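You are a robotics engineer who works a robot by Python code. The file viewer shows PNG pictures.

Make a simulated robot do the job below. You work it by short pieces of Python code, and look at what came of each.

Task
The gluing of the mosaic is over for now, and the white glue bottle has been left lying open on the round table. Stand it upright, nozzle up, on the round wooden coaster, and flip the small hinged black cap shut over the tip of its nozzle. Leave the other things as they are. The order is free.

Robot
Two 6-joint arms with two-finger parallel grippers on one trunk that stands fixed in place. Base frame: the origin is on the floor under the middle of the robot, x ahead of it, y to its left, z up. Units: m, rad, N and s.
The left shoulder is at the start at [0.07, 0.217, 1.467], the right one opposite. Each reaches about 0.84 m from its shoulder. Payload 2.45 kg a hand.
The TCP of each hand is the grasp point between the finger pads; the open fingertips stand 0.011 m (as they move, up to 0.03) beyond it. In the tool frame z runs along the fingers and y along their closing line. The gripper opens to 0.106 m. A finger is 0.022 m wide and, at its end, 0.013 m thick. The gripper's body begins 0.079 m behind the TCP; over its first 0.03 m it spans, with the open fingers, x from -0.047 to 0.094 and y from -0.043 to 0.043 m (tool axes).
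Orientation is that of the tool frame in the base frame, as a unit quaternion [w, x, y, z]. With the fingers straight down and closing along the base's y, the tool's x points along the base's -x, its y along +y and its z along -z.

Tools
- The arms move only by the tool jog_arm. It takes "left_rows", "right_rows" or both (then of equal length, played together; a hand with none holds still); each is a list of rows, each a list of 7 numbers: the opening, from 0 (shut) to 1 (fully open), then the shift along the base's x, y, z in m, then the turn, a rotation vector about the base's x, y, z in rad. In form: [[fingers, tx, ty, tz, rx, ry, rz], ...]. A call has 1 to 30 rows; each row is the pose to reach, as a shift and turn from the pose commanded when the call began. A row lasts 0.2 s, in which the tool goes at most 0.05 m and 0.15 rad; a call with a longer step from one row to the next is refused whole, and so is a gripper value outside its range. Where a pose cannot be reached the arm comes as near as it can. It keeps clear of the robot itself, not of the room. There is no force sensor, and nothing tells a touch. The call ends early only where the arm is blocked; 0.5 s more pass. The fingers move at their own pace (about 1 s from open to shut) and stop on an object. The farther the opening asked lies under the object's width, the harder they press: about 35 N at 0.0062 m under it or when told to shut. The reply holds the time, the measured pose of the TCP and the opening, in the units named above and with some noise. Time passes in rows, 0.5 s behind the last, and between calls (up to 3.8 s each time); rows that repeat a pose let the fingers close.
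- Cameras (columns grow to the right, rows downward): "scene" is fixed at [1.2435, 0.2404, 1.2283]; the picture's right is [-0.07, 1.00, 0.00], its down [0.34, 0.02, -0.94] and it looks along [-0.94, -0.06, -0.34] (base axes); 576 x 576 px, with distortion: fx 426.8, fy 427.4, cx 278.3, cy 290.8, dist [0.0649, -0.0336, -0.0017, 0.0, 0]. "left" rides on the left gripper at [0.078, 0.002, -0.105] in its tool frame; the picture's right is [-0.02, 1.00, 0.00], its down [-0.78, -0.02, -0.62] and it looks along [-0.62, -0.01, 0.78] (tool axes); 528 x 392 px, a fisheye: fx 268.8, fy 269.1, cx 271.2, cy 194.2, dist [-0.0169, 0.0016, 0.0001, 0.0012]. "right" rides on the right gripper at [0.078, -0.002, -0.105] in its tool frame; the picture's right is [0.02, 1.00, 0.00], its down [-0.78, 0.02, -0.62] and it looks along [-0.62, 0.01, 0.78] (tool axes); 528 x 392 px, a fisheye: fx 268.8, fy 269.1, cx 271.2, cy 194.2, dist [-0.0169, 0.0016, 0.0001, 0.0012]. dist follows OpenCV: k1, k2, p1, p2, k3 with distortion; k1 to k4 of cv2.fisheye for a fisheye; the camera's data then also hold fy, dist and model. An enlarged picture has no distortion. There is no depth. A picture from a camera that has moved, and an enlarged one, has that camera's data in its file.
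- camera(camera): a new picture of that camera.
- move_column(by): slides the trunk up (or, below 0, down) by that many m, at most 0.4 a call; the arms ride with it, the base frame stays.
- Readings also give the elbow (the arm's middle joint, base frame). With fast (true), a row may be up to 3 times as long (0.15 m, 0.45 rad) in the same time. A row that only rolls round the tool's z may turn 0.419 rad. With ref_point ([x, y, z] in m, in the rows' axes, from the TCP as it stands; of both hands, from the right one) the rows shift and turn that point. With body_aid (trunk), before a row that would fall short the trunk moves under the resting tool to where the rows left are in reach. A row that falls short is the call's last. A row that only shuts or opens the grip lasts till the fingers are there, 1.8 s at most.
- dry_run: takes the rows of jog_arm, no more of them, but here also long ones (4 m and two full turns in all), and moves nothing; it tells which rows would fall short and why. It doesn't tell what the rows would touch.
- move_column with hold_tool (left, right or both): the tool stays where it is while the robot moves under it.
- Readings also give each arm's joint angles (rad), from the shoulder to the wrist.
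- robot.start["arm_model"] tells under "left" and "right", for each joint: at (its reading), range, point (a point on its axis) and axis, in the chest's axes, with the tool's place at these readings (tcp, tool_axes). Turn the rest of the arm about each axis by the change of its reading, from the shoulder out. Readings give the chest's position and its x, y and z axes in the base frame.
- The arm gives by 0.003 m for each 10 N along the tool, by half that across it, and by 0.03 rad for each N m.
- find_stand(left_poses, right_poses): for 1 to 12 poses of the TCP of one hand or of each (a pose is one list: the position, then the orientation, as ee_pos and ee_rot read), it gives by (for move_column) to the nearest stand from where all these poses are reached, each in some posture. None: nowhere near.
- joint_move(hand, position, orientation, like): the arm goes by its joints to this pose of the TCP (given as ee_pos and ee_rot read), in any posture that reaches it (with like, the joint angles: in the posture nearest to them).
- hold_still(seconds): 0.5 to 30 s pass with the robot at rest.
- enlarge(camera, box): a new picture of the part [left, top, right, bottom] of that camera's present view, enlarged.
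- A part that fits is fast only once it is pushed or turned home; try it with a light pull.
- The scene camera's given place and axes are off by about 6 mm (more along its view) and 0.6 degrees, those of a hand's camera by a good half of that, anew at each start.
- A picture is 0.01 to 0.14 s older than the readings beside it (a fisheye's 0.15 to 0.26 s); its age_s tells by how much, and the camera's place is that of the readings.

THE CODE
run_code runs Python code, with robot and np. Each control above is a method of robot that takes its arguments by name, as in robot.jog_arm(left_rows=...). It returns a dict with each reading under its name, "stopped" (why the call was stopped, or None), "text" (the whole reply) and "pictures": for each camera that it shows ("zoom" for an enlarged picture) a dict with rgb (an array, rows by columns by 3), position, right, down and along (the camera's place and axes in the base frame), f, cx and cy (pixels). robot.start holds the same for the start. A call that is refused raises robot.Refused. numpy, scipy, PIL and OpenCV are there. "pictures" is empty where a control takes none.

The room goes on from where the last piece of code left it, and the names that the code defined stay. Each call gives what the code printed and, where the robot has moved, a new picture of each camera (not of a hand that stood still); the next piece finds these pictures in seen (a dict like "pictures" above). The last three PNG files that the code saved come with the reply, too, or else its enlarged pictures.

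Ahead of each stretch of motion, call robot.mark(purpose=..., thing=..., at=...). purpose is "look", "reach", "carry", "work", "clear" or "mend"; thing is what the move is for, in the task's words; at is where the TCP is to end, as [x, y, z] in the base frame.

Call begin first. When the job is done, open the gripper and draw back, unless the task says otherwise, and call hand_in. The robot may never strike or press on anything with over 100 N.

Request:
begin()

```text
The code runs in /workdir/runs/start0.
time: 0.0
left_ee_pos: [0.3358, 0.5036, 1.0106]
left_ee_rot: [0.0, 0.0, 1.0, -0.002]
left_opening: 0.1063
left_joint angles: [-0.651, 1.468, 0.0, 1.695, 1.375, -0.937, 0.154]
left_elbow: [0.0753, 0.5138, 1.4223]
right_ee_pos: [0.532, -0.2159, 1.0246]
right_ee_rot: [-0.001, 0.0, 1.0, -0.001]
right_opening: 0.1061
right_joint angles: [0.38, 0.0, 0.0, 1.414, 0.0, -1.792, 0.0]
right_elbow: [0.2098, -0.2172, 1.2013]
trunk travel left (down, up): [-0.94, 0.0]
chest position: [0.0027, 0.0021, 1.4679]
chest axes: [[1.0, 0.0, -0.0024], [0.0, 1.0, -0.0014], [0.0024, 0.0014, 1.0]]
at 0 s; pictures: scene, right, left
```

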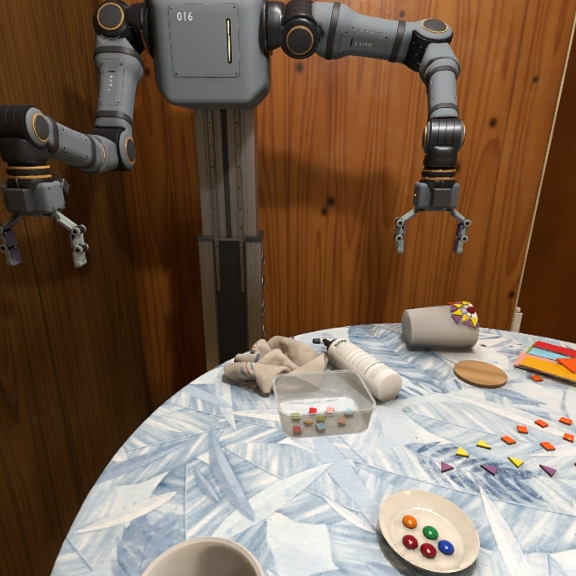

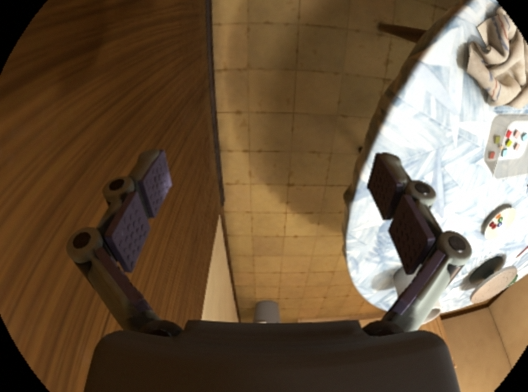

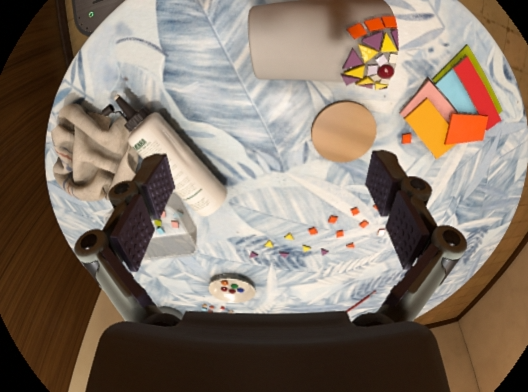

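```python
import numpy as np, cv2
from PIL import Image
s=robot.start
print({k:v for k,v in s.items() if k not in('pictures','text')})
for c,p in s['pictures'].items():
    print(c,{k:v for k,v in p.items() if k!='rgb'})
z1=robot.enlarge(camera='scene',box=[290,310,420,440])
z2=robot.enlarge(camera='left',box=[90,75,250,235])
z3=robot.enlarge(camera='left',box=[100,80,166,146])
for z in (z1,z2,z3):
    print({k:(v if k!='rgb' else v.shape) for k,v in z['pictures']['zoom'].items()})
```

```text
{'stopped': None, 'time': 0.0, 'left_ee_pos': [0.3358, 0.5036, 1.0106], 'left_ee_rot': [0.0, 0.0, 1.0, -0.002], 'left_opening': 0.1063, 'left_joint angles': [-0.651, 1.468, 0.0, 1.695, 1.375, -0.937, 0.154], 'left_elbow': [0.0753, 0.5138, 1.4223], 'right_ee_pos': [0.532, -0.2159, 1.0246], 'right_ee_rot': [-0.001, 0.0, 1.0, -0.001], 'right_opening': 0.1061, 'right_joint angles': [0.38, 0.0, 0.0, 1.414, 0.0, -1.792, 0.0], 'right_elbow': [0.2098, -0.2172, 1.2013], 'trunk travel left (down, up)': [-0.94, 0.0], 'chest position': [0.0027, 0.0021, 1.4679], 'chest axes': [[1.0, 0.0, -0.0024], [0.0, 1.0, -0.0014], [0.0024, 0.0014, 1.0]], 'arm_model': {'left': {'at': [-0.65083, 1.46747, 0.0, 1.69454, 1.37549, -0.93759, 0.15289], 'range': [[-1.15192, 2.96706], [-0.40143, 2.56563], [0.0, 0.0], [0.03491, 2.51327], [-2.86234, 2.86234], [-2.00713, 0.95993], [-3.00197, 3.00197]], 'point': [[0.0665, 0.1457, 0.0008], [0.0665, 0.2147, 0.0009], [0.0609, 0.3035, -0.0063], [0.0715, 0.5108, -0.041], [0.155, 0.5274, -0.1064], [0.3301, 0.5007, -0.2356], [0.3303, 0.5007, -0.2906]], 'axis': [[0.0, -1.0, -0.0014], [0.797, 0.0008, -0.604], [0.0, 0.0, 0.0], [-0.6007, -0.1021, -0.7929], [-0.7986, 0.1219, 0.5894], [-0.1524, -0.9883, -0.002], [-0.0033, -0.0015, 1.0]], 'slides': [False, False, False, False, False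, False, False], 'tcp': [0.3308, 0.501, -0.4526], 'tool_axes': [[-1.0, 0.0001, -0.0033], [0.0001, 1.0, 0.0015], [0.0033, 0.0015, -1.0]]}, 'right': {'at': [0.38083, 0.0007, 0.0, 1.41302, 0.00087, -1.79245, -0.00017], 'range': [[-1.15192, 2.96706], [-0.40143, 2.56563], [0.0, 0.0], [0.03491, 2.51327], [-2.86234, 2.86234], [-2.00713, 0.95993], [-3.00197, 3.00197]], 'point': [[0.0665, -0.1496, 0.0004], [0.0665, -0.2187, 0.0003], [0.0999, -0.2186, -0.0825], [0.2052, -0.2185, -0.2646], [0.3124, -0.2185, -0.2704], [0.5261, -0.2186, -0.2214], [0.5263, -0.2185, -0.2764]], 'axis': [[0.0, -1.0, -0.0014], [-0.9275, 0.0005, -0.3739], [0.0, 0.0, 0.0], [-0.0003, -1.0, -0.0007], [0.9747, -0.0004, 0.2235], [-0.0001, -1.0, -0.0015], [0.0037, 0.0015, -1.0]], 'slides': [False, False, False, False, False, False, False], 'tcp': [0.5269, -0.2183, -0.4384], 'tool_axes': [[-1.0, -0.0001, -0.0037], [-0.0001, 1.0, 0.0015], [0.0037, 0.0015, -1.0]]}}}
scene {'position': array([1.2435, 0.2404, 1.2283]), 'right': array([-0.0685,  0.9976,  0.    ]), 'down': array([ 0.3388,  0.0233, -0.9406]), 'along': array([-0.9383, -0.0644, -0.3396]), 'f': 426.8, 'cx': 278.3, 'cy': 290.8, 'fy': 427.4, 'dist': array([ 0.0649, -0.0336, -0.0017,  0.    ,  0.    ]), 'model': 'radial', 'age_s': 0.059}
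right {'position': array([ 0.4522, -0.2164,  1.1307]), 'right': array([-0.0224,  0.9998, -0.0011]), 'down': array([0.783 , 0.0183, 0.6218]), 'along': array([ 0.6217,  0.0131, -0.7833]), 'f': 268.8, 'cx': 271.2, 'cy': 194.2, 'fy': 269.1, 'dist': array([-0.0169,  0.0016,  0.0001,  0.0012]), 'model': 'fisheye', 'age_s': 0.218}
left {'position': array([0.2575, 0.5049, 1.1164]), 'right': array([ 0.0197,  0.9998, -0.0011]), 'down': array([ 0.7841, -0.0147,  0.6204]), 'along': array([ 0.6203, -0.0131, -0.7843]), 'f': 268.8, 'cx': 271.2, 'cy': 194.2, 'fy': 269.1, 'dist': array([-0.0169,  0.0016,  0.0001,  0.0012]), 'model': 'fisheye', 'age_s': 0.205}
{'position': array([1.2435, 0.2404, 1.2283]), 'right': array([-0.0685,  0.9976,  0.    ]), 'down': array([ 0.3388,  0.0233, -0.9406]), 'along': array([-0.9383, -0.0644, -0.3396]), 'f': 1903.8, 'cx': -51.9, 'cy': -85.2, 'age_s': 0.059, 'rgb': (576, 576, 3)}
{'position': array([0.2575, 0.5049, 1.1164]), 'right': array([ 0.0197,  0.9998, -0.0011]), 'down': array([ 0.7841, -0.0147,  0.6204]), 'along': array([ 0.6203, -0.0131, -0.7843]), 'f': 654.2, 'cx': 579.9, 'cy': 394.4, 'age_s': 0.205, 'rgb': (528, 528, 3)}
{'position': array([0.2575, 0.5049, 1.1164]), 'right': array([ 0.0197,  0.9998, -0.0011]), 'down': array([ 0.7841, -0.0147,  0.6204]), 'along': array([ 0.6203, -0.0131, -0.7843]), 'f': 1346.9, 'cx': 1092.3, 'cy': 757.0, 'age_s': 0.205, 'rgb': (528, 528, 3)}
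at 0 s; pictures: 002_zoom.png, 003_zoom.png, 004_zoom.png
```

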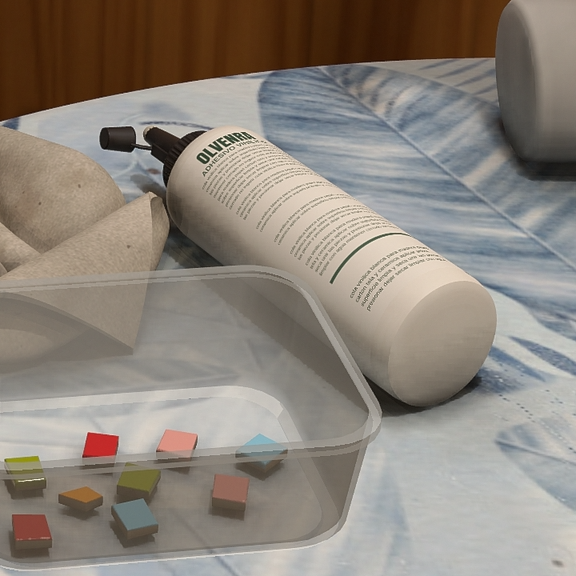

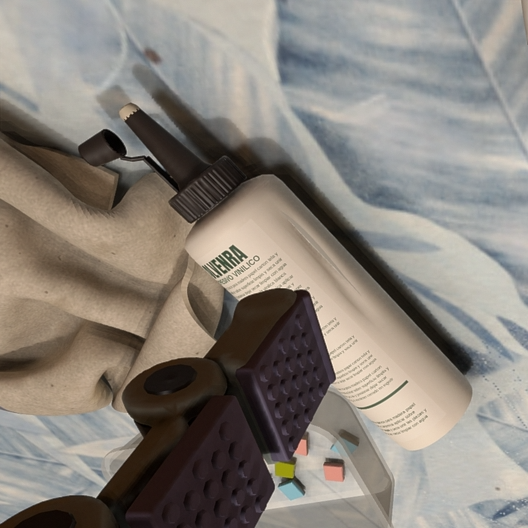

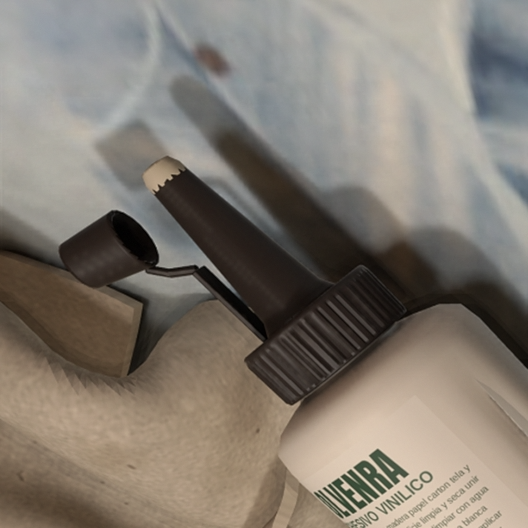

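```python
def ray(p,u,v):
    m=p.get('model')
    f=p['f'];fy=p.get('fy',f)
    pt=np.array([[[u,v]]],float)
    K=np.array([[f,0,p['cx']],[0,fy,p['cy']],[0,0,1]])
    if m=='fisheye':
        x,y=cv2.fisheye.undistortPoints(pt,K,np.array(p['dist'],float))[0,0]
    elif m=='radial':
        x,y=cv2.undistortPoints(pt,K,np.array(p['dist'],float))[0,0]
    else:
        x,y=(u-p['cx'])/f,(v-p['cy'])/fy
    d=x*np.array(p['right'])+y*np.array(p['down'])+np.array(p['along'])
    return np.array(p['position']),d/np.linalg.norm(d)
def tri(*obs):
    A=np.zeros((3,3));b=np.zeros(3);R=[]
    for p,u,v in obs:
        o,d=ray(p,u,v);M=np.eye(3)-np.outer(d,d);A+=M;b+=M@o;R.append((o,M))
    X=np.linalg.solve(A,b)
    return X.round(4),[round(float(np.linalg.norm(M@(X-o))),4) for o,M in R]
def onz(p,u,v,z):
    o,d=ray(p,u,v);return o+d*(z-o[2])/d[2]
def proj(p,X):
    X=np.atleast_2d(np.array(X,float))-np.array(p['position'])
    c=np.stack([X@np.array(p['right']),X@np.array(p['down']),X@np.array(p['along'])],1)
    f=p['f'];fy=p.get('fy',f)
    K=np.array([[f,0,p['cx']],[0,fy,p['cy']],[0,0,1]])
    m=p.get('model')
    if m=='fisheye':
        return cv2.fisheye.projectPoints(c[None],np.zeros(3),np.zeros(3),K,np.array(p['dist'],float))[0][0]
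    if m=='radial':
        return cv2.projectPoints(c,np.zeros(3),np.zeros(3),K,np.array(p['dist'],float))[0][:,0]
    return np.stack([f*c[:,0]/c[:,2]+p['cx'],fy*c[:,1]/c[:,2]+p['cy']],1)
def Z(cam,box):
    return robot.enlarge(camera=cam,box=box)['pictures']['zoom']
zs1=z1['pictures']['zoom'];zl2=z2['pictures']['zoom'];zl3=z3['pictures']['zoom']
zs2=Z('scene',[302,322,362,382])
zs3=Z('scene',[420,295,540,415])
zl4=Z('left',[280,60,410,190])
```

```text
at 0 s; pictures: 005_zoom.png, 006_zoom.png, 007_zoom.png
```

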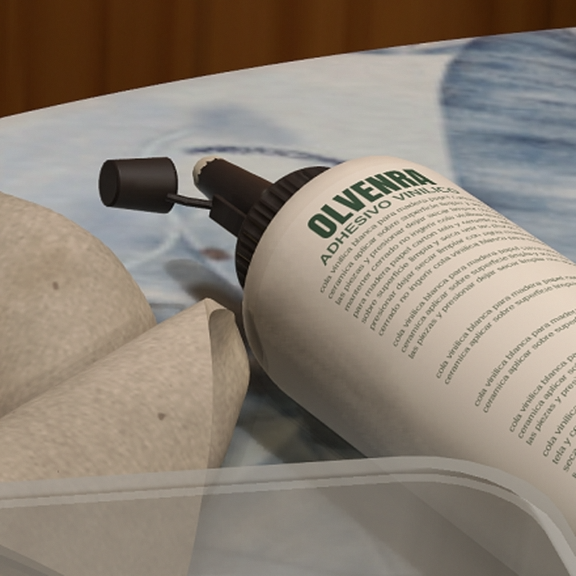

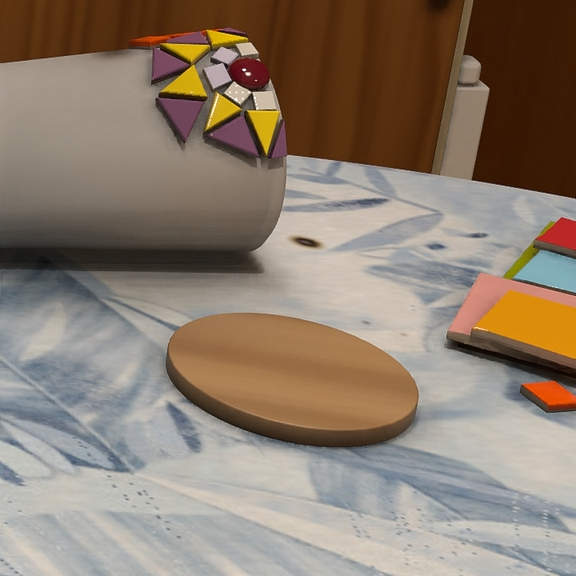

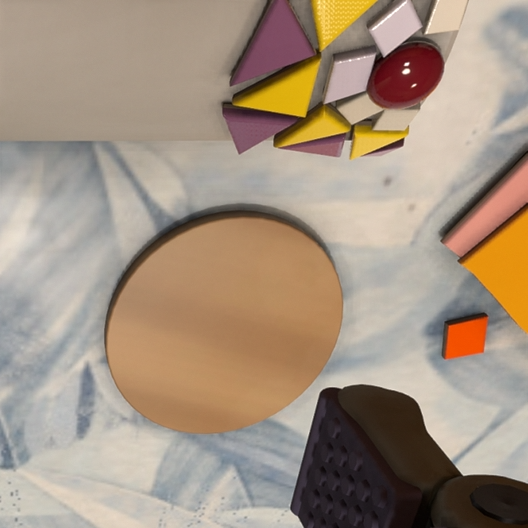

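```python
print('tip',tri((zs2,203,167),(zl3,160,169)))
print('cap centre',tri((zs2,139,185),(zl3,108,249)))
print('cap closed end',tri((zs2,107,184),(zl3,77,268)))
print('strap kink',tri((zs2,212,205),(zl3,198,268)))
print('bottom',tri((zs1,443,344),(zl2,445,418)))
print('coaster',tri((zs3,292,371),(zl4,224,322)))
print('orange',tri((zs3,551,392),(zl4,466,337)))
print('ruby',tri((zs3,250,73),(zl4,407,75)))
S=s['pictures']['scene'];L=s['pictures']['left'];Rr=s['pictures']['right']
for a,b in [((446,466),(254,254)),((462,452),(270,244)),((484,444),(289,236)),((508,439),(313,231)),((522,428),(333,219)),((542,423),(355,211)),((516,461),(307,248)),((548,470),(324,251)),((489,468),(284,252))]:
    print(tri((S,*a),(L,*b)))
print('red tile',tri((zs1,31,528),(Rr,492,154)))
```

```text
tip (array([0.3408, 0.2836, 0.7837]), [0.0007, 0.0007])
cap centre (array([0.3578, 0.2668, 0.7875]), [0.0005, 0.0005])
cap closed end (array([0.3615, 0.259 , 0.7895]), [0.0007, 0.0007])
strap kink (array([0.3634, 0.2844, 0.7853]), [0.0, 0.0])
bottom (array([0.5374, 0.4052, 0.7846]), [0.004, 0.004])
coaster (array([0.4212, 0.61  , 0.7591]), [0.0013, 0.0013])
orange (array([0.4299, 0.7163, 0.7589]), [0.0022, 0.0022])
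ruby (array([0.3073, 0.6183, 0.854 ]), [0.0025, 0.0025])
(array([0.7016, 0.4583, 0.7571]), [0.0012, 0.0012])
(array([0.6688, 0.4926, 0.7575]), [0.0015, 0.0015])
(array([0.6467, 0.5321, 0.7574]), [0.0003, 0.0003])
(array([0.6319, 0.5767, 0.7586]), [0.0014, 0.0014])
(array([0.6009, 0.6121, 0.7587]), [0.0013, 0.0013])
(array([0.583 , 0.6526, 0.7579]), [0.0011, 0.0011])
(array([0.6823, 0.568 , 0.7582]), [0.0022, 0.0022])
(array([0.6962, 0.6064, 0.7569]), [0.0014, 0.0014])
(array([0.698 , 0.5218, 0.7553]), [0.001, 0.001])
red tile (array([0.632 , 0.2331, 0.7598]), [0.0039, 0.0039])
at 0 s; pictures: none, as the robot has not moved
```

```python
zr1=Z('right',[450,10,528,190])
zs4=Z('scene',[215,300,405,450])
zl5=Z('left',[110,150,240,280])
```

```text
at 0 s; pictures: 008_zoom.png, 009_zoom.png, 010_zoom.png
```

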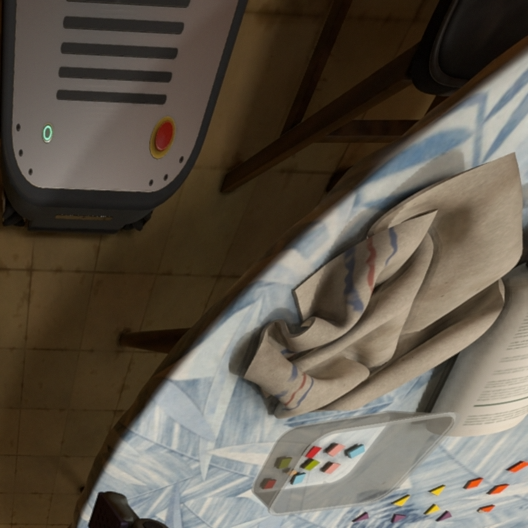

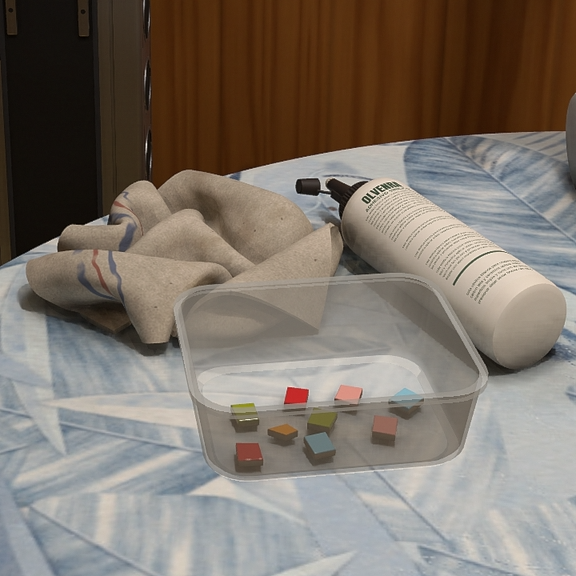

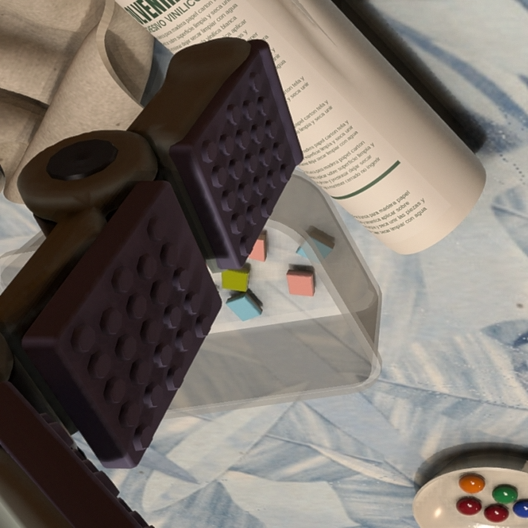

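```python
from scipy.optimize import least_squares
print('cloth corner',tri((zs4,332,223),(zl2,187,270)),tri((zs4,332,223),(zr1,502,281)),tri((zl2,187,270),(zr1,502,281)))
print('box near right rim',tri((zs4,482,388),(zl5,376,378)),tri((zs4,482,388),(zr1,444,436)))
for z in (0.80,0.81):
  print(z,'box far right rim',onz(zs4,425,279,z).round(3),onz(zl5,318,183,z).round(3),onz(zr1,453,415,z).round(3), onz(zs4,400,273,z).round(3),onz(zs4,185,293,z).round(3))
# silhouettes
edges=[(zl2,288,187),(zl2,380,284),(zl2,468,380),(zl2,190,262),(zl2,235,300),(zl2,400,441),
       (zs1,250,133),(zs1,360,207),(zs1,470,280),(zs1,180,226),(zs1,240,272),(zs1,390,396),(zr1,470,375),(zr1,500,310)]
def res(x):
    p0=np.array([x[0],x[1],x[2]]);a=np.array([np.cos(x[3]),np.sin(x[3]),0])
    out=[]
    for p,u,v in edges[:12]:
        o,d=ray(p,u,v);n=np.cross(d,a);n/=np.linalg.norm(n)
        out.append(abs((p0-o)@n)-x[4])
    out.append(x[0]-0.45)
    return np.array(out)
r=least_squares(res,[0.45,0.35,0.784,0.55,0.03]);print(r.x,(r.fun*1000).round(1))
print('collar',tri((zl3,325,335),(zs2,285,228)))
```

```text
cloth corner (array([0.423 , 0.2836, 0.7914]), [0.0009, 0.0009]) (array([0.3993, 0.2847, 0.7807]), [0.0014, 0.0014]) (array([0.4108, 0.2823, 0.7897]), [0.0124, 0.0124])
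box near right rim (array([0.6369, 0.3571, 0.8082]), [0.0008, 0.0008]) (array([0.5535, 0.3804, 0.7718]), [0.0201, 0.0201])
0.8 box far right rim [0.509 0.339 0.8  ] [0.507 0.355 0.8  ] [0.517 0.35  0.8  ] [0.503 0.323 0.8  ] [0.537 0.187 0.8  ]
0.81 box far right rim [0.527 0.336 0.81 ] [0.499 0.36  0.81 ] [0.515 0.332 0.81 ] [0.52  0.321 0.81 ] [0.553 0.189 0.81 ]
[0.45       0.35032355 0.78314256 0.55576269 0.03021904] [ 1.3  1.5  0.3  2.8  1.9 -1.3 -0.7 -1.3 -1.4 -2.  -2.   1.1  0. ]
collar (array([0.3798, 0.3046, 0.7858]), [0.0044, 0.0044])
at 0 s; pictures: none, as the robot has not moved
```

```python
from scipy.spatial.transform import Rotation as Ro
AM=s['arm_model']
def q2R(q): return Ro.from_quat([q[1],q[2],q[3],q[0]]).as_matrix()
def R2q(R):
    q=Ro.from_matrix(R).as_quat();return [float(q[3]),float(q[0]),float(q[1]),float(q[2])]
CH=np.array(s['chest position']);CA=np.array(s['chest axes']).T
def fk(h,q,dz=0,pts=False):
    m=AM[h];R=np.eye(3);t=np.zeros(3);P=[]
    for i in range(7):
        p=np.array(m['point'][i]);P.append(R@p+t)
        if i==2: continue
        a=np.array(m['axis'][i]);a/=np.linalg.norm(a)
        Ri=Ro.from_rotvec(a*(q[i]-m['at'][i])).as_matrix()
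        t=t+R@(p-Ri@p);R=R@Ri
    pos=CA@(R@np.array(m['tcp'])+t)+CH+[0,0,dz]
    Rt=CA@R@np.array(m['tool_axes']).T
    if pts: return pos,Rt,[CA@p+CH+[0,0,dz] for p in P]
    return pos,Rt
idx=[0,1,3,4,5,6]
def ik(h,pos,R,q0,dz=0):
    rg=np.array(AM[h]['range'])[idx]
    def f(x):
        q=np.zeros(7);q[idx]=x;p,Rt=fk(h,q,dz)
        return np.r_[p-pos,0.2*Ro.from_matrix(Rt@R.T).as_rotvec()]
    x0=np.clip(np.array(q0)[idx],rg[:,0]+1e-3,rg[:,1]-1e-3)
    r=least_squares(f,x0,bounds=(rg[:,0],rg[:,1]),max_nfev=60)
    q=np.zeros(7);q[idx]=r.x
    return q,np.linalg.norm(r.fun)
def ikall(h,pos,R,dz=0,n=14):
    rg=np.array(AM[h]['range']);rs=np.random.RandomState(0);out=[]
    for i in range(n):
        q,e=ik(h,pos,R,rg[:,0]+rs.rand(7)*(rg[:,1]-rg[:,0]),dz)
        if e<1e-3 and not any(np.abs(q-o).max()<0.05 for o in out): out.append(q)
    return out
print(fk('left',s['left_joint angles']))
th=0.5558;A=np.array([np.cos(th),np.sin(th),0]);N=np.array([np.sin(th),-np.cos(th),0]);Zv=np.array([0,0,1.])
P0=np.array([0.45,0.3503,0.7833])
def loc(X): X=np.array(X)-P0;return np.array([X@A,X@N,X@Zv]).round(4)
tip=np.array([0.3408,0.2836,0.7837])
Nc=N*np.cos(0.18)+Zv*np.sin(0.18);Hn=np.cross(A,Nc)
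def onpl(p,u,v):
    o,d=ray(p,u,v);X=o+d*((tip-o)@Hn)/(d@Hn);return np.array([(X-tip)@Nc,-(X-tip)@A]).round(4)*1000
for nme,uv in dict(tip=(160,169),postbase=(268,338),posttop=(198,268),kink=(178,272),attach=(147,268),mouth=(133,238),end=(77,268),mouthfar=(112,210),collartop=(305,312),collarbot=(345,355)).items(): print(nme,onpl(zl3,*uv))
print('cloth',loc(onz(zs4,319,334,0.756)),loc([0.423,0.2836,0.7914]),loc(onz(zl2,222,315,0.785)),loc(onz(zl2,215,340,0.78)))
print('box',loc(onz(zs4,425,279,0.808)),loc(onz(zs4,400,273,0.808)),loc(onz(zs4,440,293,0.808)),loc(onz(zl5,318,183,0.808)),loc(onz(zl5,345,215,0.808)))
print('shoulder',loc(onz(zl2,270,178,0.79)),'bottom',loc(onz(zl2,470,390,0.79)),loc(onz(zs1,420,405,0.754)))
```

```text
(array([0.33258354, 0.50243015, 1.01389565]), array([[-1.00000732e+00, -3.14164993e-05,  1.42101208e-03],
       [-3.89545250e-05,  1.00000196e+00,  5.43614538e-04],
       [-1.42118143e-03,  5.43234278e-04, -1.00000927e+00]]))
tip [-0.6 -0.5]
postbase [ 11.7 -40. ]
posttop [ 11.1 -19.7]
kink [ 15.5 -17.7]
attach [ 20.4 -13.1]
mouth [17.1 -6.9]
end [33.  -4.1]
mouthfar [15.5 -0.3]
collartop [ -0.4 -40.7]
collarbot [  0.4 -53.4]
cloth [ 0.009   0.0967 -0.0273] [-0.0581  0.0424  0.0081] [-0.027   0.0548  0.0017] [-0.0168  0.0776 -0.0033]
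box [0.055  0.05   0.0247] [0.0417 0.0594 0.0247] [0.0727 0.0521 0.0247] [0.0477 0.0194 0.0247] [0.0681 0.0227 0.0247]
shoulder [-0.0673 -0.0366  0.0067] bottom [ 0.0937 -0.0356  0.0067] [ 0.0962  0.0078 -0.0293]
at 0 s; pictures: none, as the robot has not moved
```

```python
zg=Z('scene',[380,165,485,270])
zg2=Z('scene',[0,170,110,280])
def Rup(head,al,opt):
    h=np.array([np.cos(head),np.sin(head),0]);z=h*np.cos(al)-Zv*np.sin(al)
    x=(Zv*np.cos(al)+h*np.sin(al))*(1 if opt==1 else -1)
    return np.stack([x,np.cross(z,x),z],1)
def Rpick(al,opt):
    z=-Zv*np.cos(al)+A*np.sin(al);x=(-A*np.cos(al)-Zv*np.sin(al))*(1 if opt==1 else -1)
    return np.stack([x,np.cross(z,x),z],1)
np.set_printoptions(precision=3,suppress=True,linewidth=160)
for dz in (-0.1,-0.25):
  for al in (20,35):
    a=np.radians(al)
    print('dz',dz,'al',al,'pick',ikall('left',P0+[0,0,0.005],Rpick(a,1),dz,6))
    for hd in (-120,-90,-60,-30,0,45,90):
        print('   ',hd,'coaster',ikall('left',np.array([0.421,0.61,0.852]),Rup(np.radians(hd),a,1),dz,6),'mid',ikall('left',np.array([0.45,0.2,0.92]),Rup(np.radians(hd),a,1),dz,6))
```

```text
dz -0.1 al 20 pick [array([-0.08 ,  0.264,  0.   ,  1.462,  0.072, -1.089,  0.592])]
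    -120 coaster [] mid []
    -90 coaster [] mid [array([ 0.208,  0.398,  0.   ,  1.055,  1.585, -1.66 ,  1.249])]
    -60 coaster [] mid [array([-0.205,  0.477,  0.   ,  1.505,  1.801, -1.026,  1.467])]
    -30 coaster [] mid [array([-0.467,  0.338,  0.   ,  1.789, -1.529,  0.437, -1.438]), array([-0.467,  0.338,  0.   ,  1.789,  1.613, -0.437,  1.703])]
    0 coaster [array([-0.09 ,  0.744,  0.   ,  0.599, -0.246,  0.794, -2.24 ])] mid [array([-0.547, -0.073,  0.   ,  1.879,  0.13 , -0.111,  2.941])]
    45 coaster [array([-0.266,  0.59 ,  0.   ,  1.18 , -1.196, -0.524, -1.005]), array([-0.266,  0.59 ,  0.   ,  1.18 ,  1.945,  0.524,  2.137])] mid []
    90 coaster [array([ 0.241,  0.353,  0.   ,  0.783, -0.987, -1.166, -1.162])] mid []
dz -0.1 al 35 pick [array([-0.2  ,  0.197,  0.   ,  1.512, -0.219, -0.818,  0.756])]
    -120 coaster [] mid [array([ 0.498,  0.263,  0.   ,  0.875,  0.998, -1.997,  0.981])]
    -90 coaster [] mid [array([ 0.131,  0.41 ,  0.   ,  1.326,  1.361, -1.596,  1.439])]
    -60 coaster [] mid [array([-0.211,  0.492,  0.   ,  1.685,  1.405, -1.039,  1.831])]
    -30 coaster [] mid [array([-0.432,  0.348,  0.   ,  1.931, -2.257,  0.639, -0.714]), array([-0.432,  0.348,  0.   ,  1.931,  0.885, -0.639,  2.428])]
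    0 coaster [array([-0.258,  0.866,  0.   ,  0.921, -0.593,  0.489, -1.77 ]), array([-0.259,  0.866,  0.   ,  0.921,  2.548, -0.489,  1.372])] mid []
    45 coaster [array([-0.311,  0.722,  0.   ,  1.324, -0.392, -0.524, -1.633]), array([-0.31 ,  0.721,  0.   ,  1.324,  2.75 ,  0.524,  1.508])] mid []
    90 coaster [array([ 0.147,  0.456,  0.   ,  1.03 , -0.552, -1.185, -1.417])] mid []
dz -0.25 al 20 pick [array([-0.114,  0.464,  0.   ,  1.934,  0.245, -1.516,  0.701])]
    -120 coaster [] mid []
    -90 coaster [] mid [array([ 0.117,  0.611,  0.   ,  1.574,  1.835, -1.61 ,  1.684])]
    -60 coaster [] mid [array([-0.341,  0.935,  0.   ,  1.973, -1.125,  0.751, -1.317]), array([-0.341,  0.935,  0.   ,  1.973,  2.016, -0.752,  1.824]), array([-1.011,  2.205,  0.   ,  1.972,  1.171,  0.791, -3.002])]
    -30 coaster [] mid [array([-0.592,  0.869,  0.   ,  2.275, -2.435,  0.27 , -0.019])]
    0 coaster [] mid [array([-0.609, -0.199,  0.   ,  2.381,  0.096, -0.557,  2.868])]
    45 coaster [array([-0.751,  1.29 ,  0.   ,  1.781, -0.486, -0.95 , -0.98 ]), array([-0.75 ,  1.289,  0.   ,  1.781,  2.655,  0.949,  2.161])] mid []
    90 coaster [array([ 0.01 ,  0.57 ,  0.   ,  1.497, -0.653, -1.516, -1.535])] mid []
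dz -0.25 al 35 pick [array([-0.269,  0.38 ,  0.   ,  2.024, -0.038, -1.266,  0.753])]
    -120 coaster [] mid []
    -90 coaster [] mid [array([ 0.141,  0.62 ,  0.   ,  1.725,  1.597, -1.648,  1.841]), array([-0.997,  2.522,  0.   ,  1.725,  0.645,  0.942, -2.58 ])]
    -60 coaster [] mid [array([-0.251,  0.961,  0.   ,  2.076, -1.545,  0.893, -0.87 ]), array([-0.251,  0.96 ,  0.   ,  2.076,  1.596, -0.893,  2.271]), array([-0.823,  2.181,  0.   ,  2.076,  0.997,  0.408, -2.779])]
    -30 coaster [] mid [array([-0.451,  0.896,  0.   ,  2.349, -2.434,  0.698,  0.091])]
    0 coaster [] mid [array([-0.455, -0.244,  0.   ,  2.446, -0.044, -1.027,  2.923])]
    45 coaster [] mid []
    90 coaster [array([-0.002,  0.73 ,  0.   ,  1.583, -0.23 , -1.581, -1.571])] mid []
at 0 s; pictures: 011_zoom.png, 012_zoom.png
```

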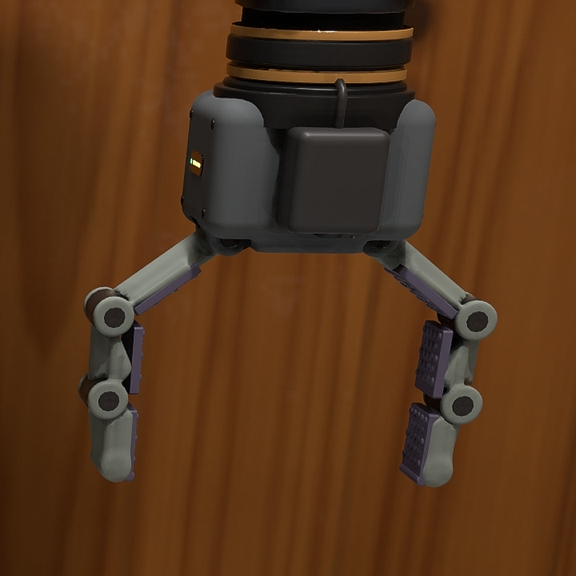

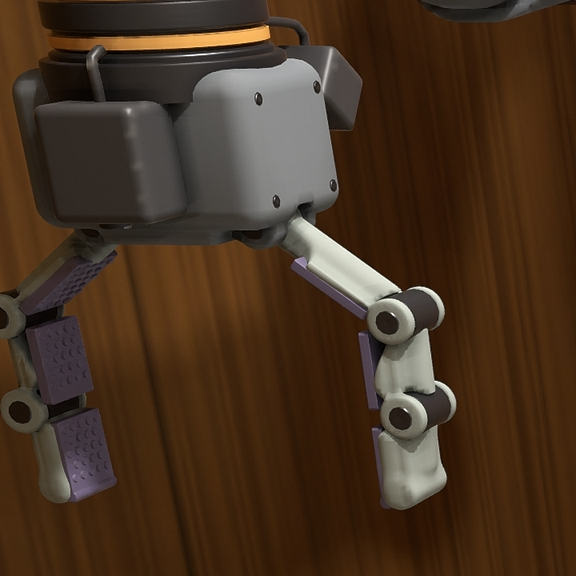

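```python
def rod(a,t):
    K=np.array([[0,-a[2],a[1]],[a[2],0,-a[0]],[-a[1],a[0],0]]);return np.eye(3)+np.sin(t)*K+(1-np.cos(t))*K@K
def un(v): v=np.array(v,float);return v/np.linalg.norm(v)
def pk1(w,u,v):
    u=u-w*(w@u);v=v-w*(w@v);return np.arctan2(w@np.cross(u,v),u@v)
def pk2(w1,w2,u,v):
    c=w1@w2;al=(c*(w2@u)-w1@v)/(c*c-1);be=(c*(w1@v)-w2@u)/(c*c-1);x=np.cross(w1,w2)
    g=(u@u-al*al-be*be-2*al*be*c)/(x@x)
    if g<0: return []
    out=[]
    for sg in (1,-1):
        z=al*w1+be*w2+sg*np.sqrt(g)*x
        out.append((pk1(w1,z,v),pk1(w2,u,z)))
    return out
def wrap(a): return (a+np.pi)%(2*np.pi)-np.pi
def aik(h,pos,R,dz=0,lim=True):
    m=AM[h];P=np.array(m['point']);W=[un(a) if i!=2 else None for i,a in enumerate(m['axis'])];at=np.array(m['at']);rg=np.array(m['range'])
    Rt0=np.array(m['tool_axes']).T;Rd=CA.T@R@Rt0.T;pd=CA.T@(np.array(pos)-CH-[0,0,dz])
    wc=pd+Rd@(P[5]-np.array(m['tcp']));sh=P[1];D=np.linalg.norm(wc-sh)
    w=W[3];u=P[5]-P[3];v=sh-P[3];up=u-w*(w@u);vp=v-w*(w@v);d2=D*D-(w@(u-v))**2
    c=(up@up+vp@vp-d2)/(2*np.linalg.norm(up)*np.linalg.norm(vp))
    if abs(c)>1: return []
    t0=pk1(w,u,v);out=[]
    for t3 in (t0+np.arccos(c),t0-np.arccos(c)):
        R3=rod(w,t3);p=P[3]+R3@u-sh
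        for ta,tb in pk2(W[0],W[1],p,wc-sh):
            Ra=rod(W[0],ta)@rod(W[1],tb)@R3;Rw=Ra.T@Rd
            for t4,t5 in pk2(W[4],W[5],W[6],Rw@W[6]):
                R6=(rod(W[4],t4)@rod(W[5],t5)).T@Rw;e=un(np.cross(W[6],[1,0,0]));t6=pk1(W[6],e,R6@e)
                q=wrap(at+np.array([ta,tb,0,t3,t4,t5,t6]))
                mg=np.minimum(q-rg[:,0],rg[:,1]-q)[idx].min()
                if mg>0 or not lim: out.append((q,mg))
    return out
print(aik('left',P0+[0,0,0.005],Rpick(np.radians(35),1),-0.1))
C=np.array([0.421,0.610,0.759])
hds=list(range(-180,180,15))
print('             ',' '.join('%4d'%h for h in hds))
for opt in (1,2):
 for al in (15,30,45):
  for dz in (0,-0.1,-0.2,-0.3,-0.4):
    row=[]
    for hd in hds:
        R=Rup(np.radians(hd),np.radians(al),opt)
        so=aik('left',C+[0,0,0.095]-0.014*R[:,2],R,dz)
        row.append('%4.1f'%max(m for q,m in so) if so else '   .')
    print(opt,al,'%5.1f   '%dz,' '.join(row))
```

```text
[(array([-0.2  ,  0.197,  0.   ,  1.512, -0.219, -0.818,  0.756]), np.float64(0.5987155366432275))]
              -180 -165 -150 -135 -120 -105  -90  -75  -60  -45  -30  -15    0   15   30   45   60   75   90  105  120  135  150  165
1 15   0.0       .    .    .    .    .    .    .    .    .    .    .    .    .    .    .    .    .    .    .    .    .    .    .    .
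1 15  -0.1       .    .    .    .    .    .    .    .    .    .    .    .  0.0  0.3  0.8  0.9  0.9  0.8  0.7    .    .    .    .    .
1 15  -0.2       .    .    .    .    .    .    .    .    .    .    .    .  0.3  0.4  0.4  0.6  0.8  0.8  0.6  0.4  0.4    .    .    .
1 15  -0.3       .    .    .    .    .    .    .    .    .    .    .    .    .    .    .    .  0.6  0.5  0.4  0.2  0.1  0.1    .    .
1 15  -0.4       .    .    .    .    .    .    .    .    .  0.1    .    .    .    .    .    .    .  0.3  0.2  0.1    .    .    .    .
1 30   0.0       .    .    .    .    .    .    .    .    .    .    .    .    .    .  0.2  0.7  0.7  0.5    .    .    .    .    .    .
1 30  -0.1       .    .    .    .    .    .    .    .    .    .    .  0.4  0.4  0.4  0.7  0.8  0.9  0.9  0.8  0.7    .    .    .    .
1 30  -0.2       .    .    .    .    .    .    .    .    .    .  0.4  0.3    .    .    .  0.5  0.7  0.7  0.5  0.4  0.3    .    .    .
1 30  -0.3       .    .    .    .    .    .    .    .    .  0.5    .    .    .    .    .    .    .  0.5  0.3  0.2  0.1  0.0    .    .
1 30  -0.4       .    .    .    .    .    .    .    .    .    .    .    .    .    .    .    .    .    .  0.4  0.2  0.0    .    .    .
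1 45   0.0       .    .    .    .    .    .    .    .    .    .    .    .    .  0.7  0.4  0.9  0.9  0.8  0.4    .    .    .    .    .
1 45  -0.1       .    .    .    .    .    .    .    .    .    .    .  0.7  0.7  0.7  0.7  0.8  0.9  0.9  0.7  0.6  0.5    .    .    .
1 45  -0.2       .    .    .    .    .    .    .    .    .  0.5  0.5    .    .    .    .    .  0.7  0.7  0.5  0.3  0.3  0.2    .    .
1 45  -0.3       .    .    .    .    .    .    .    .  0.2  0.4    .    .    .    .    .    .    .    .  0.3  0.2  0.1    .    .    .
1 45  -0.4       .    .    .    .    .    .    .    .  0.2    .    .    .    .    .    .    .    .    .  0.5  0.3  0.2  0.1  0.0    .
2 15   0.0       .    .    .    .    .    .    .    .    .    .    .    .    .    .    .    .    .    .    .    .    .    .    .    .
2 15  -0.1       .    .    .    .    .    .    .    .    .    .    .    .  0.0  0.4  0.5  0.7  0.9  0.8  0.7    .    .    .    .    .
2 15  -0.2       .    .    .    .    .    .    .    .    .    .    .    .  0.3  0.4  0.4  0.6  0.8  0.8  0.6  0.4  0.4    .    .    .
2 15  -0.3       .    .    .    .    .    .    .    .    .    .    .    .    .    .    .    .  0.6  0.5  0.4  0.2  0.1  0.1    .    .
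2 15  -0.4       .    .    .    .    .    .    .    .    .  0.1    .    .    .    .    .    .    .  0.3  0.2  0.1    .    .    .    .
2 30   0.0       .    .    .    .    .    .    .    .    .    .    .    .    .    .  0.6  0.7  0.7  0.5    .    .    .    .    .    .
2 30  -0.1       .    .    .    .    .    .    .    .    .    .    .  0.4  0.4  0.7  0.7  0.8  0.9  0.9  0.8  0.7    .    .    .    .
2 30  -0.2       .    .    .    .    .    .    .    .    .    .  0.4  0.3    .    .    .  0.5  0.7  0.7  0.5  0.4  0.3    .    .    .
2 30  -0.3       .    .    .    .    .    .    .    .    .  0.5    .    .    .    .    .    .    .  0.5  0.3  0.2  0.1  0.0    .    .
2 30  -0.4       .    .    .    .    .    .    .    .    .    .    .    .    .    .    .    .    .    .  0.4  0.2  0.0    .    .    .
2 45   0.0       .    .    .    .    .    .    .    .    .    .    .    .    .  0.7  0.8  0.9  0.9  0.8  0.4    .    .    .    .    .
2 45  -0.1       .    .    .    .    .    .    .    .    .    .    .  0.7  0.7  0.7  0.7  0.8  0.9  0.9  0.7  0.6  0.5    .    .    .
2 45  -0.2       .    .    .    .    .    .    .    .    .  0.5  0.5    .    .    .    .    .  0.7  0.7  0.5  0.3  0.3  0.2    .    .
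2 45  -0.3       .    .    .    .    .    .    .    .  0.2  0.4    .    .    .    .    .    .    .    .  0.3  0.2  0.1    .    .    .
2 45  -0.4       .    .    .    .    .    .    .    .  0.2    .    .    .    .    .    .    .    .    .  0.5  0.3  0.2  0.1  0.0    .
at 0 s; pictures: none, as the robot has not moved
```

```python
from scipy.spatial.transform import Slerp
AL=np.radians(30);OFF=0.014
def Rright(caphead,phi):
    # tool z along hinge axis; phi = elevation of the cap axis (tool y)
    n=np.array([np.cos(caphead),np.sin(caphead),0]);z=np.cross(Zv,n)
    y=n*np.cos(phi)+Zv*np.sin(phi)
    x=np.cross(y,z)
    return np.stack([x,y,z],1)
print(Rright(0,np.radians(10)),Rright(0,np.radians(90)))
def best(so,qref=None):
    so=[x for x in so if x[0][5]<0]
    return max(so,key=lambda x:x[1]) if so else None
for dz in (-0.08,-0.13,-0.18):
    Rp=Rpick(AL,2);G=P0+0.01*A
    print('dz',dz,'pick',best(aik('left',G-OFF*Rp[:,2],Rp,dz)))
    Rc=Rup(np.radians(88),AL,2);print('  coaster',best(aik('left',C+[0,0,0.087]-OFF*Rc[:,2],Rc,dz)))
    for hd in (-90,-75):
      for Gm in ([0.42,0.17,0.94],[0.42,0.12,0.94],[0.46,0.14,0.94]):
        Gm=np.array(Gm);Rm=Rup(np.radians(hd),AL,2);tp=Gm+[0,0,0.138]
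        ch=np.radians(hd+100);n=np.array([np.cos(ch),np.sin(ch),0])
        R1=Rright(ch,np.radians(10));R2=Rright(ch,np.pi/2)
        print('  ',hd,Gm,best(aik('left',Gm-OFF*Rm[:,2],Rm,dz)),'\n        R',best(aik('right',tp+0.05*n-0.017*R1[:,2],R1,dz)),best(aik('right',tp+0.018*Zv-0.017*R2[:,2],R2,dz)))
```

```text
[[-0.174  0.985  0.   ]
 [ 0.     0.     1.   ]
 [ 0.985  0.174  0.   ]] [[-1.  0.  0.]
 [ 0.  0.  1.]
 [ 0.  1.  0.]]
dz -0.08 pick (array([-0.142,  0.213,  0.   ,  1.443, -0.117, -0.87 , -2.452]), np.float64(0.5495550079624474))
  coaster (array([ 0.168,  0.384,  0.   ,  0.922, -0.752, -1.124,  1.834]), np.float64(0.7853559756992121))
   -90 [0.42 0.17 0.94] (array([ 0.019,  0.424,  0.   ,  1.43 ,  1.471, -1.566, -1.695]), np.float64(0.4410248785302211)) 
        R (array([ 0.371, -0.352,  0.   ,  1.07 ,  1.241, -1.578,  1.294]), np.float64(0.04965743629835512)) None
   -90 [0.42 0.12 0.94] (array([ 0.005,  0.299,  0.   ,  1.499,  1.347, -1.558, -1.636]), np.float64(0.4495137305362782)) 
        R (array([ 0.337, -0.256,  0.   ,  1.161,  1.325, -1.644,  1.335]), np.float64(0.14538222627768743)) (array([ 0.138, -0.3  ,  0.   ,  1.47 ,  1.28 , -1.715,  0.042]), np.float64(0.10185050550737446))
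   -90 [0.46 0.14 0.94] (array([ 0.158,  0.306,  0.   ,  1.31 ,  1.345, -1.593, -1.688]), np.float64(0.41419592569802255)) 
        R (array([ 0.534, -0.257,  0.   ,  0.865,  1.346, -1.577,  1.243]), np.float64(0.14394214958978552)) (array([ 0.296, -0.302,  0.   ,  1.259,  1.283, -1.654, -0.003]), np.float64(0.09990418593595113))
   -75 [0.42 0.17 0.94] (array([-0.177,  0.489,  0.   ,  1.62 ,  1.548, -1.258, -1.546]), np.float64(0.7494257865080638)) 
        R (array([ 0.745, -0.334,  0.   ,  0.483,  1.277, -1.692,  1.09 ]), np.float64(0.06747212856010926)) (array([ 0.406, -0.373,  0.   ,  1.067,  1.211, -1.829, -0.069]), np.float64(0.028640915975488623))
   -75 [0.42 0.12 0.94] (array([-0.178,  0.338,  0.   ,  1.683,  1.378, -1.276, -1.483]), np.float64(0.7309874003975101)) 
        R (array([ 0.631, -0.262,  0.   ,  0.708,  1.305, -1.799,  1.18 ]), np.float64(0.1392380602088324)) (array([ 0.369, -0.279,  0.   ,  1.164,  1.303, -1.898, -0.025]), np.float64(0.10927397426418417))
   -75 [0.46 0.14 0.94] (array([-0.035,  0.348,  0.   ,  1.527,  1.398, -1.319, -1.513]), np.float64(0.6877496548588704)) 
        R None (array([ 0.57 , -0.276,  0.   ,  0.86 ,  1.306, -1.825, -0.124]), np.float64(0.12554936299098923))
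dz -0.13 pick (array([-0.191,  0.259,  0.   ,  1.645, -0.068, -1.024, -2.457]), np.float64(0.5445921984437012))
  coaster (array([ 0.068,  0.451,  0.   ,  1.195, -0.629, -1.266,  1.713]), np.float64(0.7416205644413818))
   -90 [0.42 0.17 0.94] (array([-0.006,  0.5  ,  0.   ,  1.594,  1.547, -1.568, -1.553]), np.float64(0.4387812448024877)) 
        R (array([ 0.346, -0.396,  0.   ,  1.249,  1.202, -1.623,  1.444]), np.float64(0.005748887338009434)) None
   -90 [0.42 0.12 0.94] (array([-0.009,  0.354,  0.   ,  1.661,  1.401, -1.582, -1.49 ]), np.float64(0.4254675747461145)) 
        R (array([ 0.322, -0.289,  0.   ,  1.33 ,  1.306, -1.677,  1.488]), np.float64(0.11266564072121149)) (array([ 0.143, -0.345,  0.   ,  1.611,  1.258, -1.756,  0.184]), np.float64(0.056801501097262064))
   -90 [0.46 0.14 0.94] (array([ 0.139,  0.353,  0.   ,  1.481,  1.399, -1.625, -1.54 ]), np.float64(0.3822575524454832)) 
        R (array([ 0.496, -0.286,  0.   ,  1.075,  1.32 , -1.61 ,  1.413]), np.float64(0.11498278962978065)) (array([ 0.293, -0.34 ,  0.   ,  1.411,  1.26 , -1.69 ,  0.143]), np.float64(0.061430865748971775))
   -75 [0.42 0.17 0.94] (array([-0.209,  0.598,  0.   ,  1.779,  1.609, -1.227, -1.407]), np.float64(0.7342713440555486)) 
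        R (array([ 0.634, -0.371,  0.   ,  0.817,  1.258, -1.755,  1.313]), np.float64(0.030577767938146094)) None
   -75 [0.42 0.12 0.94] (array([-0.195,  0.414,  0.   ,  1.842,  1.408, -1.281, -1.331]), np.float64(0.6714888752770807)) 
        R (array([ 0.571, -0.291,  0.   ,  0.955,  1.321, -1.841,  1.371]), np.float64(0.1106980731426988)) (array([ 0.362, -0.312,  0.   ,  1.323,  1.324, -1.928,  0.133]), np.float64(0.07895847310311033))
   -75 [0.46 0.14 0.94] (array([-0.052,  0.414,  0.   ,  1.688,  1.428, -1.334, -1.364]), np.float64(0.6736138524934294)) 
        R (array([ 0.876, -0.279,  0.   ,  0.449,  1.349, -1.745,  1.169]), np.float64(0.12219908043271271)) (array([ 0.538, -0.305,  0.   ,  1.059,  1.324, -1.859,  0.048]), np.float64(0.09657793530268638))
dz -0.18 pick (array([-0.215,  0.319,  0.   ,  1.815, -0.015, -1.172, -2.446]), np.float64(0.5558572967214532))
  coaster (array([ 0.008,  0.53 ,  0.   ,  1.398, -0.525, -1.395,  1.633]), np.float64(0.612035559653787))
   -90 [0.42 0.17 0.94] (array([-0.008,  0.588,  0.   ,  1.728,  1.633, -1.557, -1.421]), np.float64(0.45007781649722034)) 
        R None None
   -90 [0.42 0.12 0.94] (array([ 0.001,  0.417,  0.   ,  1.794,  1.466, -1.595, -1.348]), np.float64(0.4119502366122427)) 
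        R (array([ 0.336, -0.322,  0.   ,  1.461,  1.291, -1.706,  1.629]), np.float64(0.07917701881893852)) (array([ 0.172, -0.392,  0.   ,  1.724,  1.238, -1.795,  0.322]), np.float64(0.009175514820905895))
   -90 [0.46 0.14 0.94] (array([ 0.145,  0.406,  0.   ,  1.617,  1.461, -1.649, -1.399]), np.float64(0.35862731697415895)) 
        R (array([ 0.496, -0.315,  0.   ,  1.223,  1.302, -1.637,  1.56 ]), np.float64(0.08650506313698308)) (array([ 0.316, -0.379,  0.   ,  1.528,  1.24 , -1.723,  0.279]), np.float64(0.022511290998318112))
   -75 [0.42 0.17 0.94] (array([-0.224,  0.739,  0.   ,  1.913,  1.696, -1.169, -1.281]), np.float64(0.600581578782323)) 
        R None None
   -75 [0.42 0.12 0.94] (array([-0.189,  0.51 ,  0.   ,  1.976,  1.456, -1.271, -1.183]), np.float64(0.5368058955940618)) 
        R (array([ 0.563, -0.318,  0.   ,  1.117,  1.34 , -1.866,  1.53 ]), np.float64(0.08318714548343703)) (array([ 0.382, -0.345,  0.   ,  1.444,  1.346, -1.949,  0.282]), np.float64(0.05610778345148765))
   -75 [0.46 0.14 0.94] (array([-0.045,  0.492,  0.   ,  1.821,  1.472, -1.339, -1.221]), np.float64(0.6682654716330751)) 
        R (array([ 0.787, -0.304,  0.   ,  0.754,  1.356, -1.787,  1.39 ]), np.float64(0.09715881439824475)) (array([ 0.545, -0.333,  0.   ,  1.198,  1.344, -1.88 ,  0.199]), np.float64(0.06886863762691414))
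at 0 s; pictures: none, as the robot has not moved
```

```python
from scipy.interpolate import CubicSpline
CMD={h:[np.array(s[h+'_ee_pos']),q2R(s[h+'_ee_rot'])] for h in('left','right')}
GR={'left':1.0,'right':1.0};LAST=s;DZ=0.0
def rv(R): return Ro.from_matrix(R).as_rotvec()
def Rv(v): return Ro.from_rotvec(v).as_matrix()
def sm(u): u=np.clip(u,0,1);return u*u*(3-2*u)
def sample(fun,dp=0.035,dr=0.12,nmin=3,ease=True):
    # fun(u)->(pos,R,grip); even steps with soft start and stop
    us=np.linspace(0,1,301);P=[fun(u) for u in us]
    d=[0]+[max(np.linalg.norm(b[0]-a[0])/dp,np.linalg.norm(rv(b[1]@a[1].T))/dr,1e-6) for a,b in zip(P,P[1:])]
    d=np.cumsum(d);n=max(nmin,int(np.ceil(d[-1]+(1.4 if ease else 0))))
    w=np.ones(n)
    if ease and n>=4: w[0]=0.55;w[-1]=0.35;w[-2]=0.75
    c=np.cumsum(w)/w.sum()*d[-1]
    return [fun(float(np.interp(x,d,us))) for x in c]
def torows(h,poses):
    p0,R0=CMD[h];rows=[];prev=np.zeros(3)
    for p,R,g in poses:
        v=rv(R@R0.T);a=np.linalg.norm(v)
        if a>1e-6:
            v2=v*(a-2*np.pi)/a
            if np.linalg.norm(v2-prev)<np.linalg.norm(v-prev): v=v2
        prev=v;rows.append([float(np.clip(g,0,1))]+[float(x) for x in p-p0]+[float(x) for x in v])
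    return rows
def check(h,poses,dz,q=None,show=True):
    q=np.array(LAST[h+'_joint angles']) if q is None else q
    for i,(p,R,g) in enumerate(poses):
        so=aik(h,p,R,dz)
        if not so: print(i,p,'NO IK');continue
        q2,m=min(so,key=lambda x:np.abs(x[0]-q).max())
        if show: print(i,p,'g%.2f'%g,q2,'marg %.2f step %.2f'%(m,np.abs(q2-q).max()))
        q=q2
    return q
def report(r):
    print('t',r['time'],'stopped',r['stopped'])
    for h in('left','right'):
        if h+'_ee_pos' in r:
            print(h,r[h+'_ee_pos'],'err mm',((np.array(r[h+'_ee_pos'])-CMD[h][0])*1000).round(1),'rot err',rv(q2R(r[h+'_ee_rot'])@CMD[h][1].T),'open',r[h+'_opening'],r.get(h+'_joint angles'))
    print('chest',r.get('chest position'))
def go(left=None,right=None,**kw):
    global LAST
    a={}
    if left: a['left_rows']=torows('left',left)
    if right: a['right_rows']=torows('right',right)
    r=robot.jog_arm(**a,**kw)
    for h,ps in(('left',left),('right',right)):
        if ps: CMD[h]=[np.array(ps[-1][0]),np.array(ps[-1][1])];GR[h]=ps[-1][2]
    LAST=r;report(r);return r
W=0.1062
Rp=Rpick(AL,2);G=P0+0.010*A;Tp=G-OFF*Rp[:,2]
appr=un(-Zv*np.cos(0.35)+A*np.sin(0.35));Tpre=Tp-0.068*appr
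def reachfun(p0,R0):
    Rflat=Rpick(0,2);yaw=rv(Rflat@R0.T)
    def f(u):
        w=min(1,u/0.92)
        R=Rv(yaw*w)@R0
        R=R@Rv(rv(Rflat.T@Rp)*sm((u-0.3)/0.7))
        p=p0+(Tpre-p0)*np.array([sm(u*0.9+0.1*u*u),sm(u/0.9),sm((u-0.45)/0.55)])
        return p,R,1+(0.080/W-1)*sm(u/0.7)
    return f
ps=sample(reachfun(CMD['left'][0]+[0,0,-0.09],CMD['left'][1]),dr=0.135)
q=check('left',ps,-0.09)
print(rv(Rpick(0,2)@CMD['left'][1].T))
```

```text
0 [0.336 0.503 0.921] g1.00 [-0.551  1.346  0.     1.671  1.293 -1.045  0.04 ] marg 0.60 step 0.12
1 [0.337 0.501 0.921] g0.99 [-0.537  1.33   0.     1.676  1.276 -1.062 -0.087] marg 0.62 step 0.13
2 [0.339 0.496 0.921] g0.98 [-0.512  1.301  0.     1.685  1.246 -1.092 -0.21 ] marg 0.64 step 0.12
3 [0.342 0.489 0.921] g0.97 [-0.481  1.261  0.     1.696  1.207 -1.132 -0.332] marg 0.67 step 0.12
4 [0.345 0.481 0.921] g0.95 [-0.444  1.214  0.     1.709  1.161 -1.179 -0.453] marg 0.71 step 0.12
5 [0.35  0.471 0.921] g0.92 [-0.404  1.16   0.     1.723  1.11  -1.232 -0.576] marg 0.75 step 0.12
6 [0.355 0.46  0.921] g0.90 [-0.362  1.101  0.     1.736  1.055 -1.288 -0.699] marg 0.72 step 0.12
7 [0.36  0.449 0.921] g0.88 [-0.314  1.03   0.     1.749  0.986 -1.358 -0.825] marg 0.65 step 0.13
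8 [0.366 0.437 0.921] g0.85 [-0.261  0.946  0.     1.763  0.895 -1.441 -0.951] marg 0.57 step 0.13
9 [0.372 0.424 0.921] g0.83 [-0.213  0.856  0.     1.778  0.788 -1.522 -1.078] marg 0.49 step 0.13
10 [0.378 0.412 0.92 ] g0.81 [-0.173  0.763  0.     1.792  0.666 -1.593 -1.21 ] marg 0.41 step 0.13
11 [0.385 0.4   0.917] g0.79 [-0.143  0.666  0.     1.804  0.532 -1.643 -1.35 ] marg 0.36 step 0.14
12 [0.391 0.389 0.913] g0.78 [-0.125  0.57   0.     1.812  0.393 -1.666 -1.493] marg 0.34 step 0.14
13 [0.397 0.378 0.907] g0.76 [-0.119  0.481  0.     1.818  0.258 -1.66  -1.636] marg 0.35 step 0.14
14 [0.404 0.369 0.901] g0.76 [-0.124  0.401  0.     1.821  0.135 -1.627 -1.774] marg 0.38 step 0.14
15 [0.409 0.36  0.894] g0.75 [-0.138  0.334  0.     1.822  0.031 -1.569 -1.903] marg 0.44 step 0.13
16 [0.415 0.353 0.887] g0.75 [-0.159  0.283  0.     1.822 -0.047 -1.493 -2.023] marg 0.51 step 0.12
17 [0.42  0.347 0.88 ] g0.75 [-0.186  0.249  0.     1.82  -0.098 -1.404 -2.134] marg 0.60 step 0.11
18 [0.424 0.342 0.873] g0.75 [-0.215  0.236  0.     1.818 -0.116 -1.309 -2.239] marg 0.64 step 0.11
19 [0.428 0.34  0.867] g0.75 [-0.245  0.245  0.     1.814 -0.101 -1.214 -2.343] marg 0.65 step 0.10
20 [0.43  0.34  0.864] g0.75 [-0.266  0.266  0.     1.812 -0.066 -1.146 -2.422] marg 0.58 step 0.08
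21 [0.433 0.34  0.859] g0.75 [-0.272  0.26   0.     1.796 -0.078 -1.098 -2.44 ] marg 0.56 step 0.05
[ 0.001 -0.005 -2.586]
at 0 s; pictures: none, as the robot has not moved
```

```python
robot.mark(purpose='reach',thing='white glue bottle',at=[float(x) for x in Tp])
r=robot.move_column(by=-0.09);DZ=-0.09
for h in CMD: CMD[h][0]=CMD[h][0]+[0,0,-0.09]
LAST=r;report(r)
ps=sample(reachfun(*CMD['left']),dr=0.135)
d=robot.dry_run(left_rows=torows('left',ps));print(d['text'])
r=go(left=ps)
```

```text
t 1.7 stopped None
left [0.3362, 0.5031, 0.922] err mm [ 0.4 -0.5  1.4] rot err [0. 0. 0.] open 0.1063 [-0.649, 1.47, 0.0, 1.695, 1.377, -0.939, 0.154]
right [0.5312, -0.2175, 0.9368] err mm [-0.8 -1.6  2.2] rot err [0. 0. 0.] open 0.1061 [0.382, 0.0, 0.0, 1.415, 0.0, -1.796, 0.0]
chest [0.0025, 0.0007, 1.3768]
every row is in reach
t 7.3 stopped None
left [0.4306, 0.3377, 0.862] err mm [-2.1 -1.9  2.7] rot err [-0.006  0.003 -0.004] open 0.0796 [-0.291, 0.272, 0.0, 1.826, -0.065, -1.11, -2.435]
right [0.532, -0.2158, 0.9358] err mm [0.  0.1 1.2] rot err [0. 0. 0.] open 0.1061 [0.382, 0.0, 0.0, 1.412, -0.002, -1.794, 0.0]
chest [0.0042, 0.0, 1.3773]
at 7 s; pictures: scene, right, left
```

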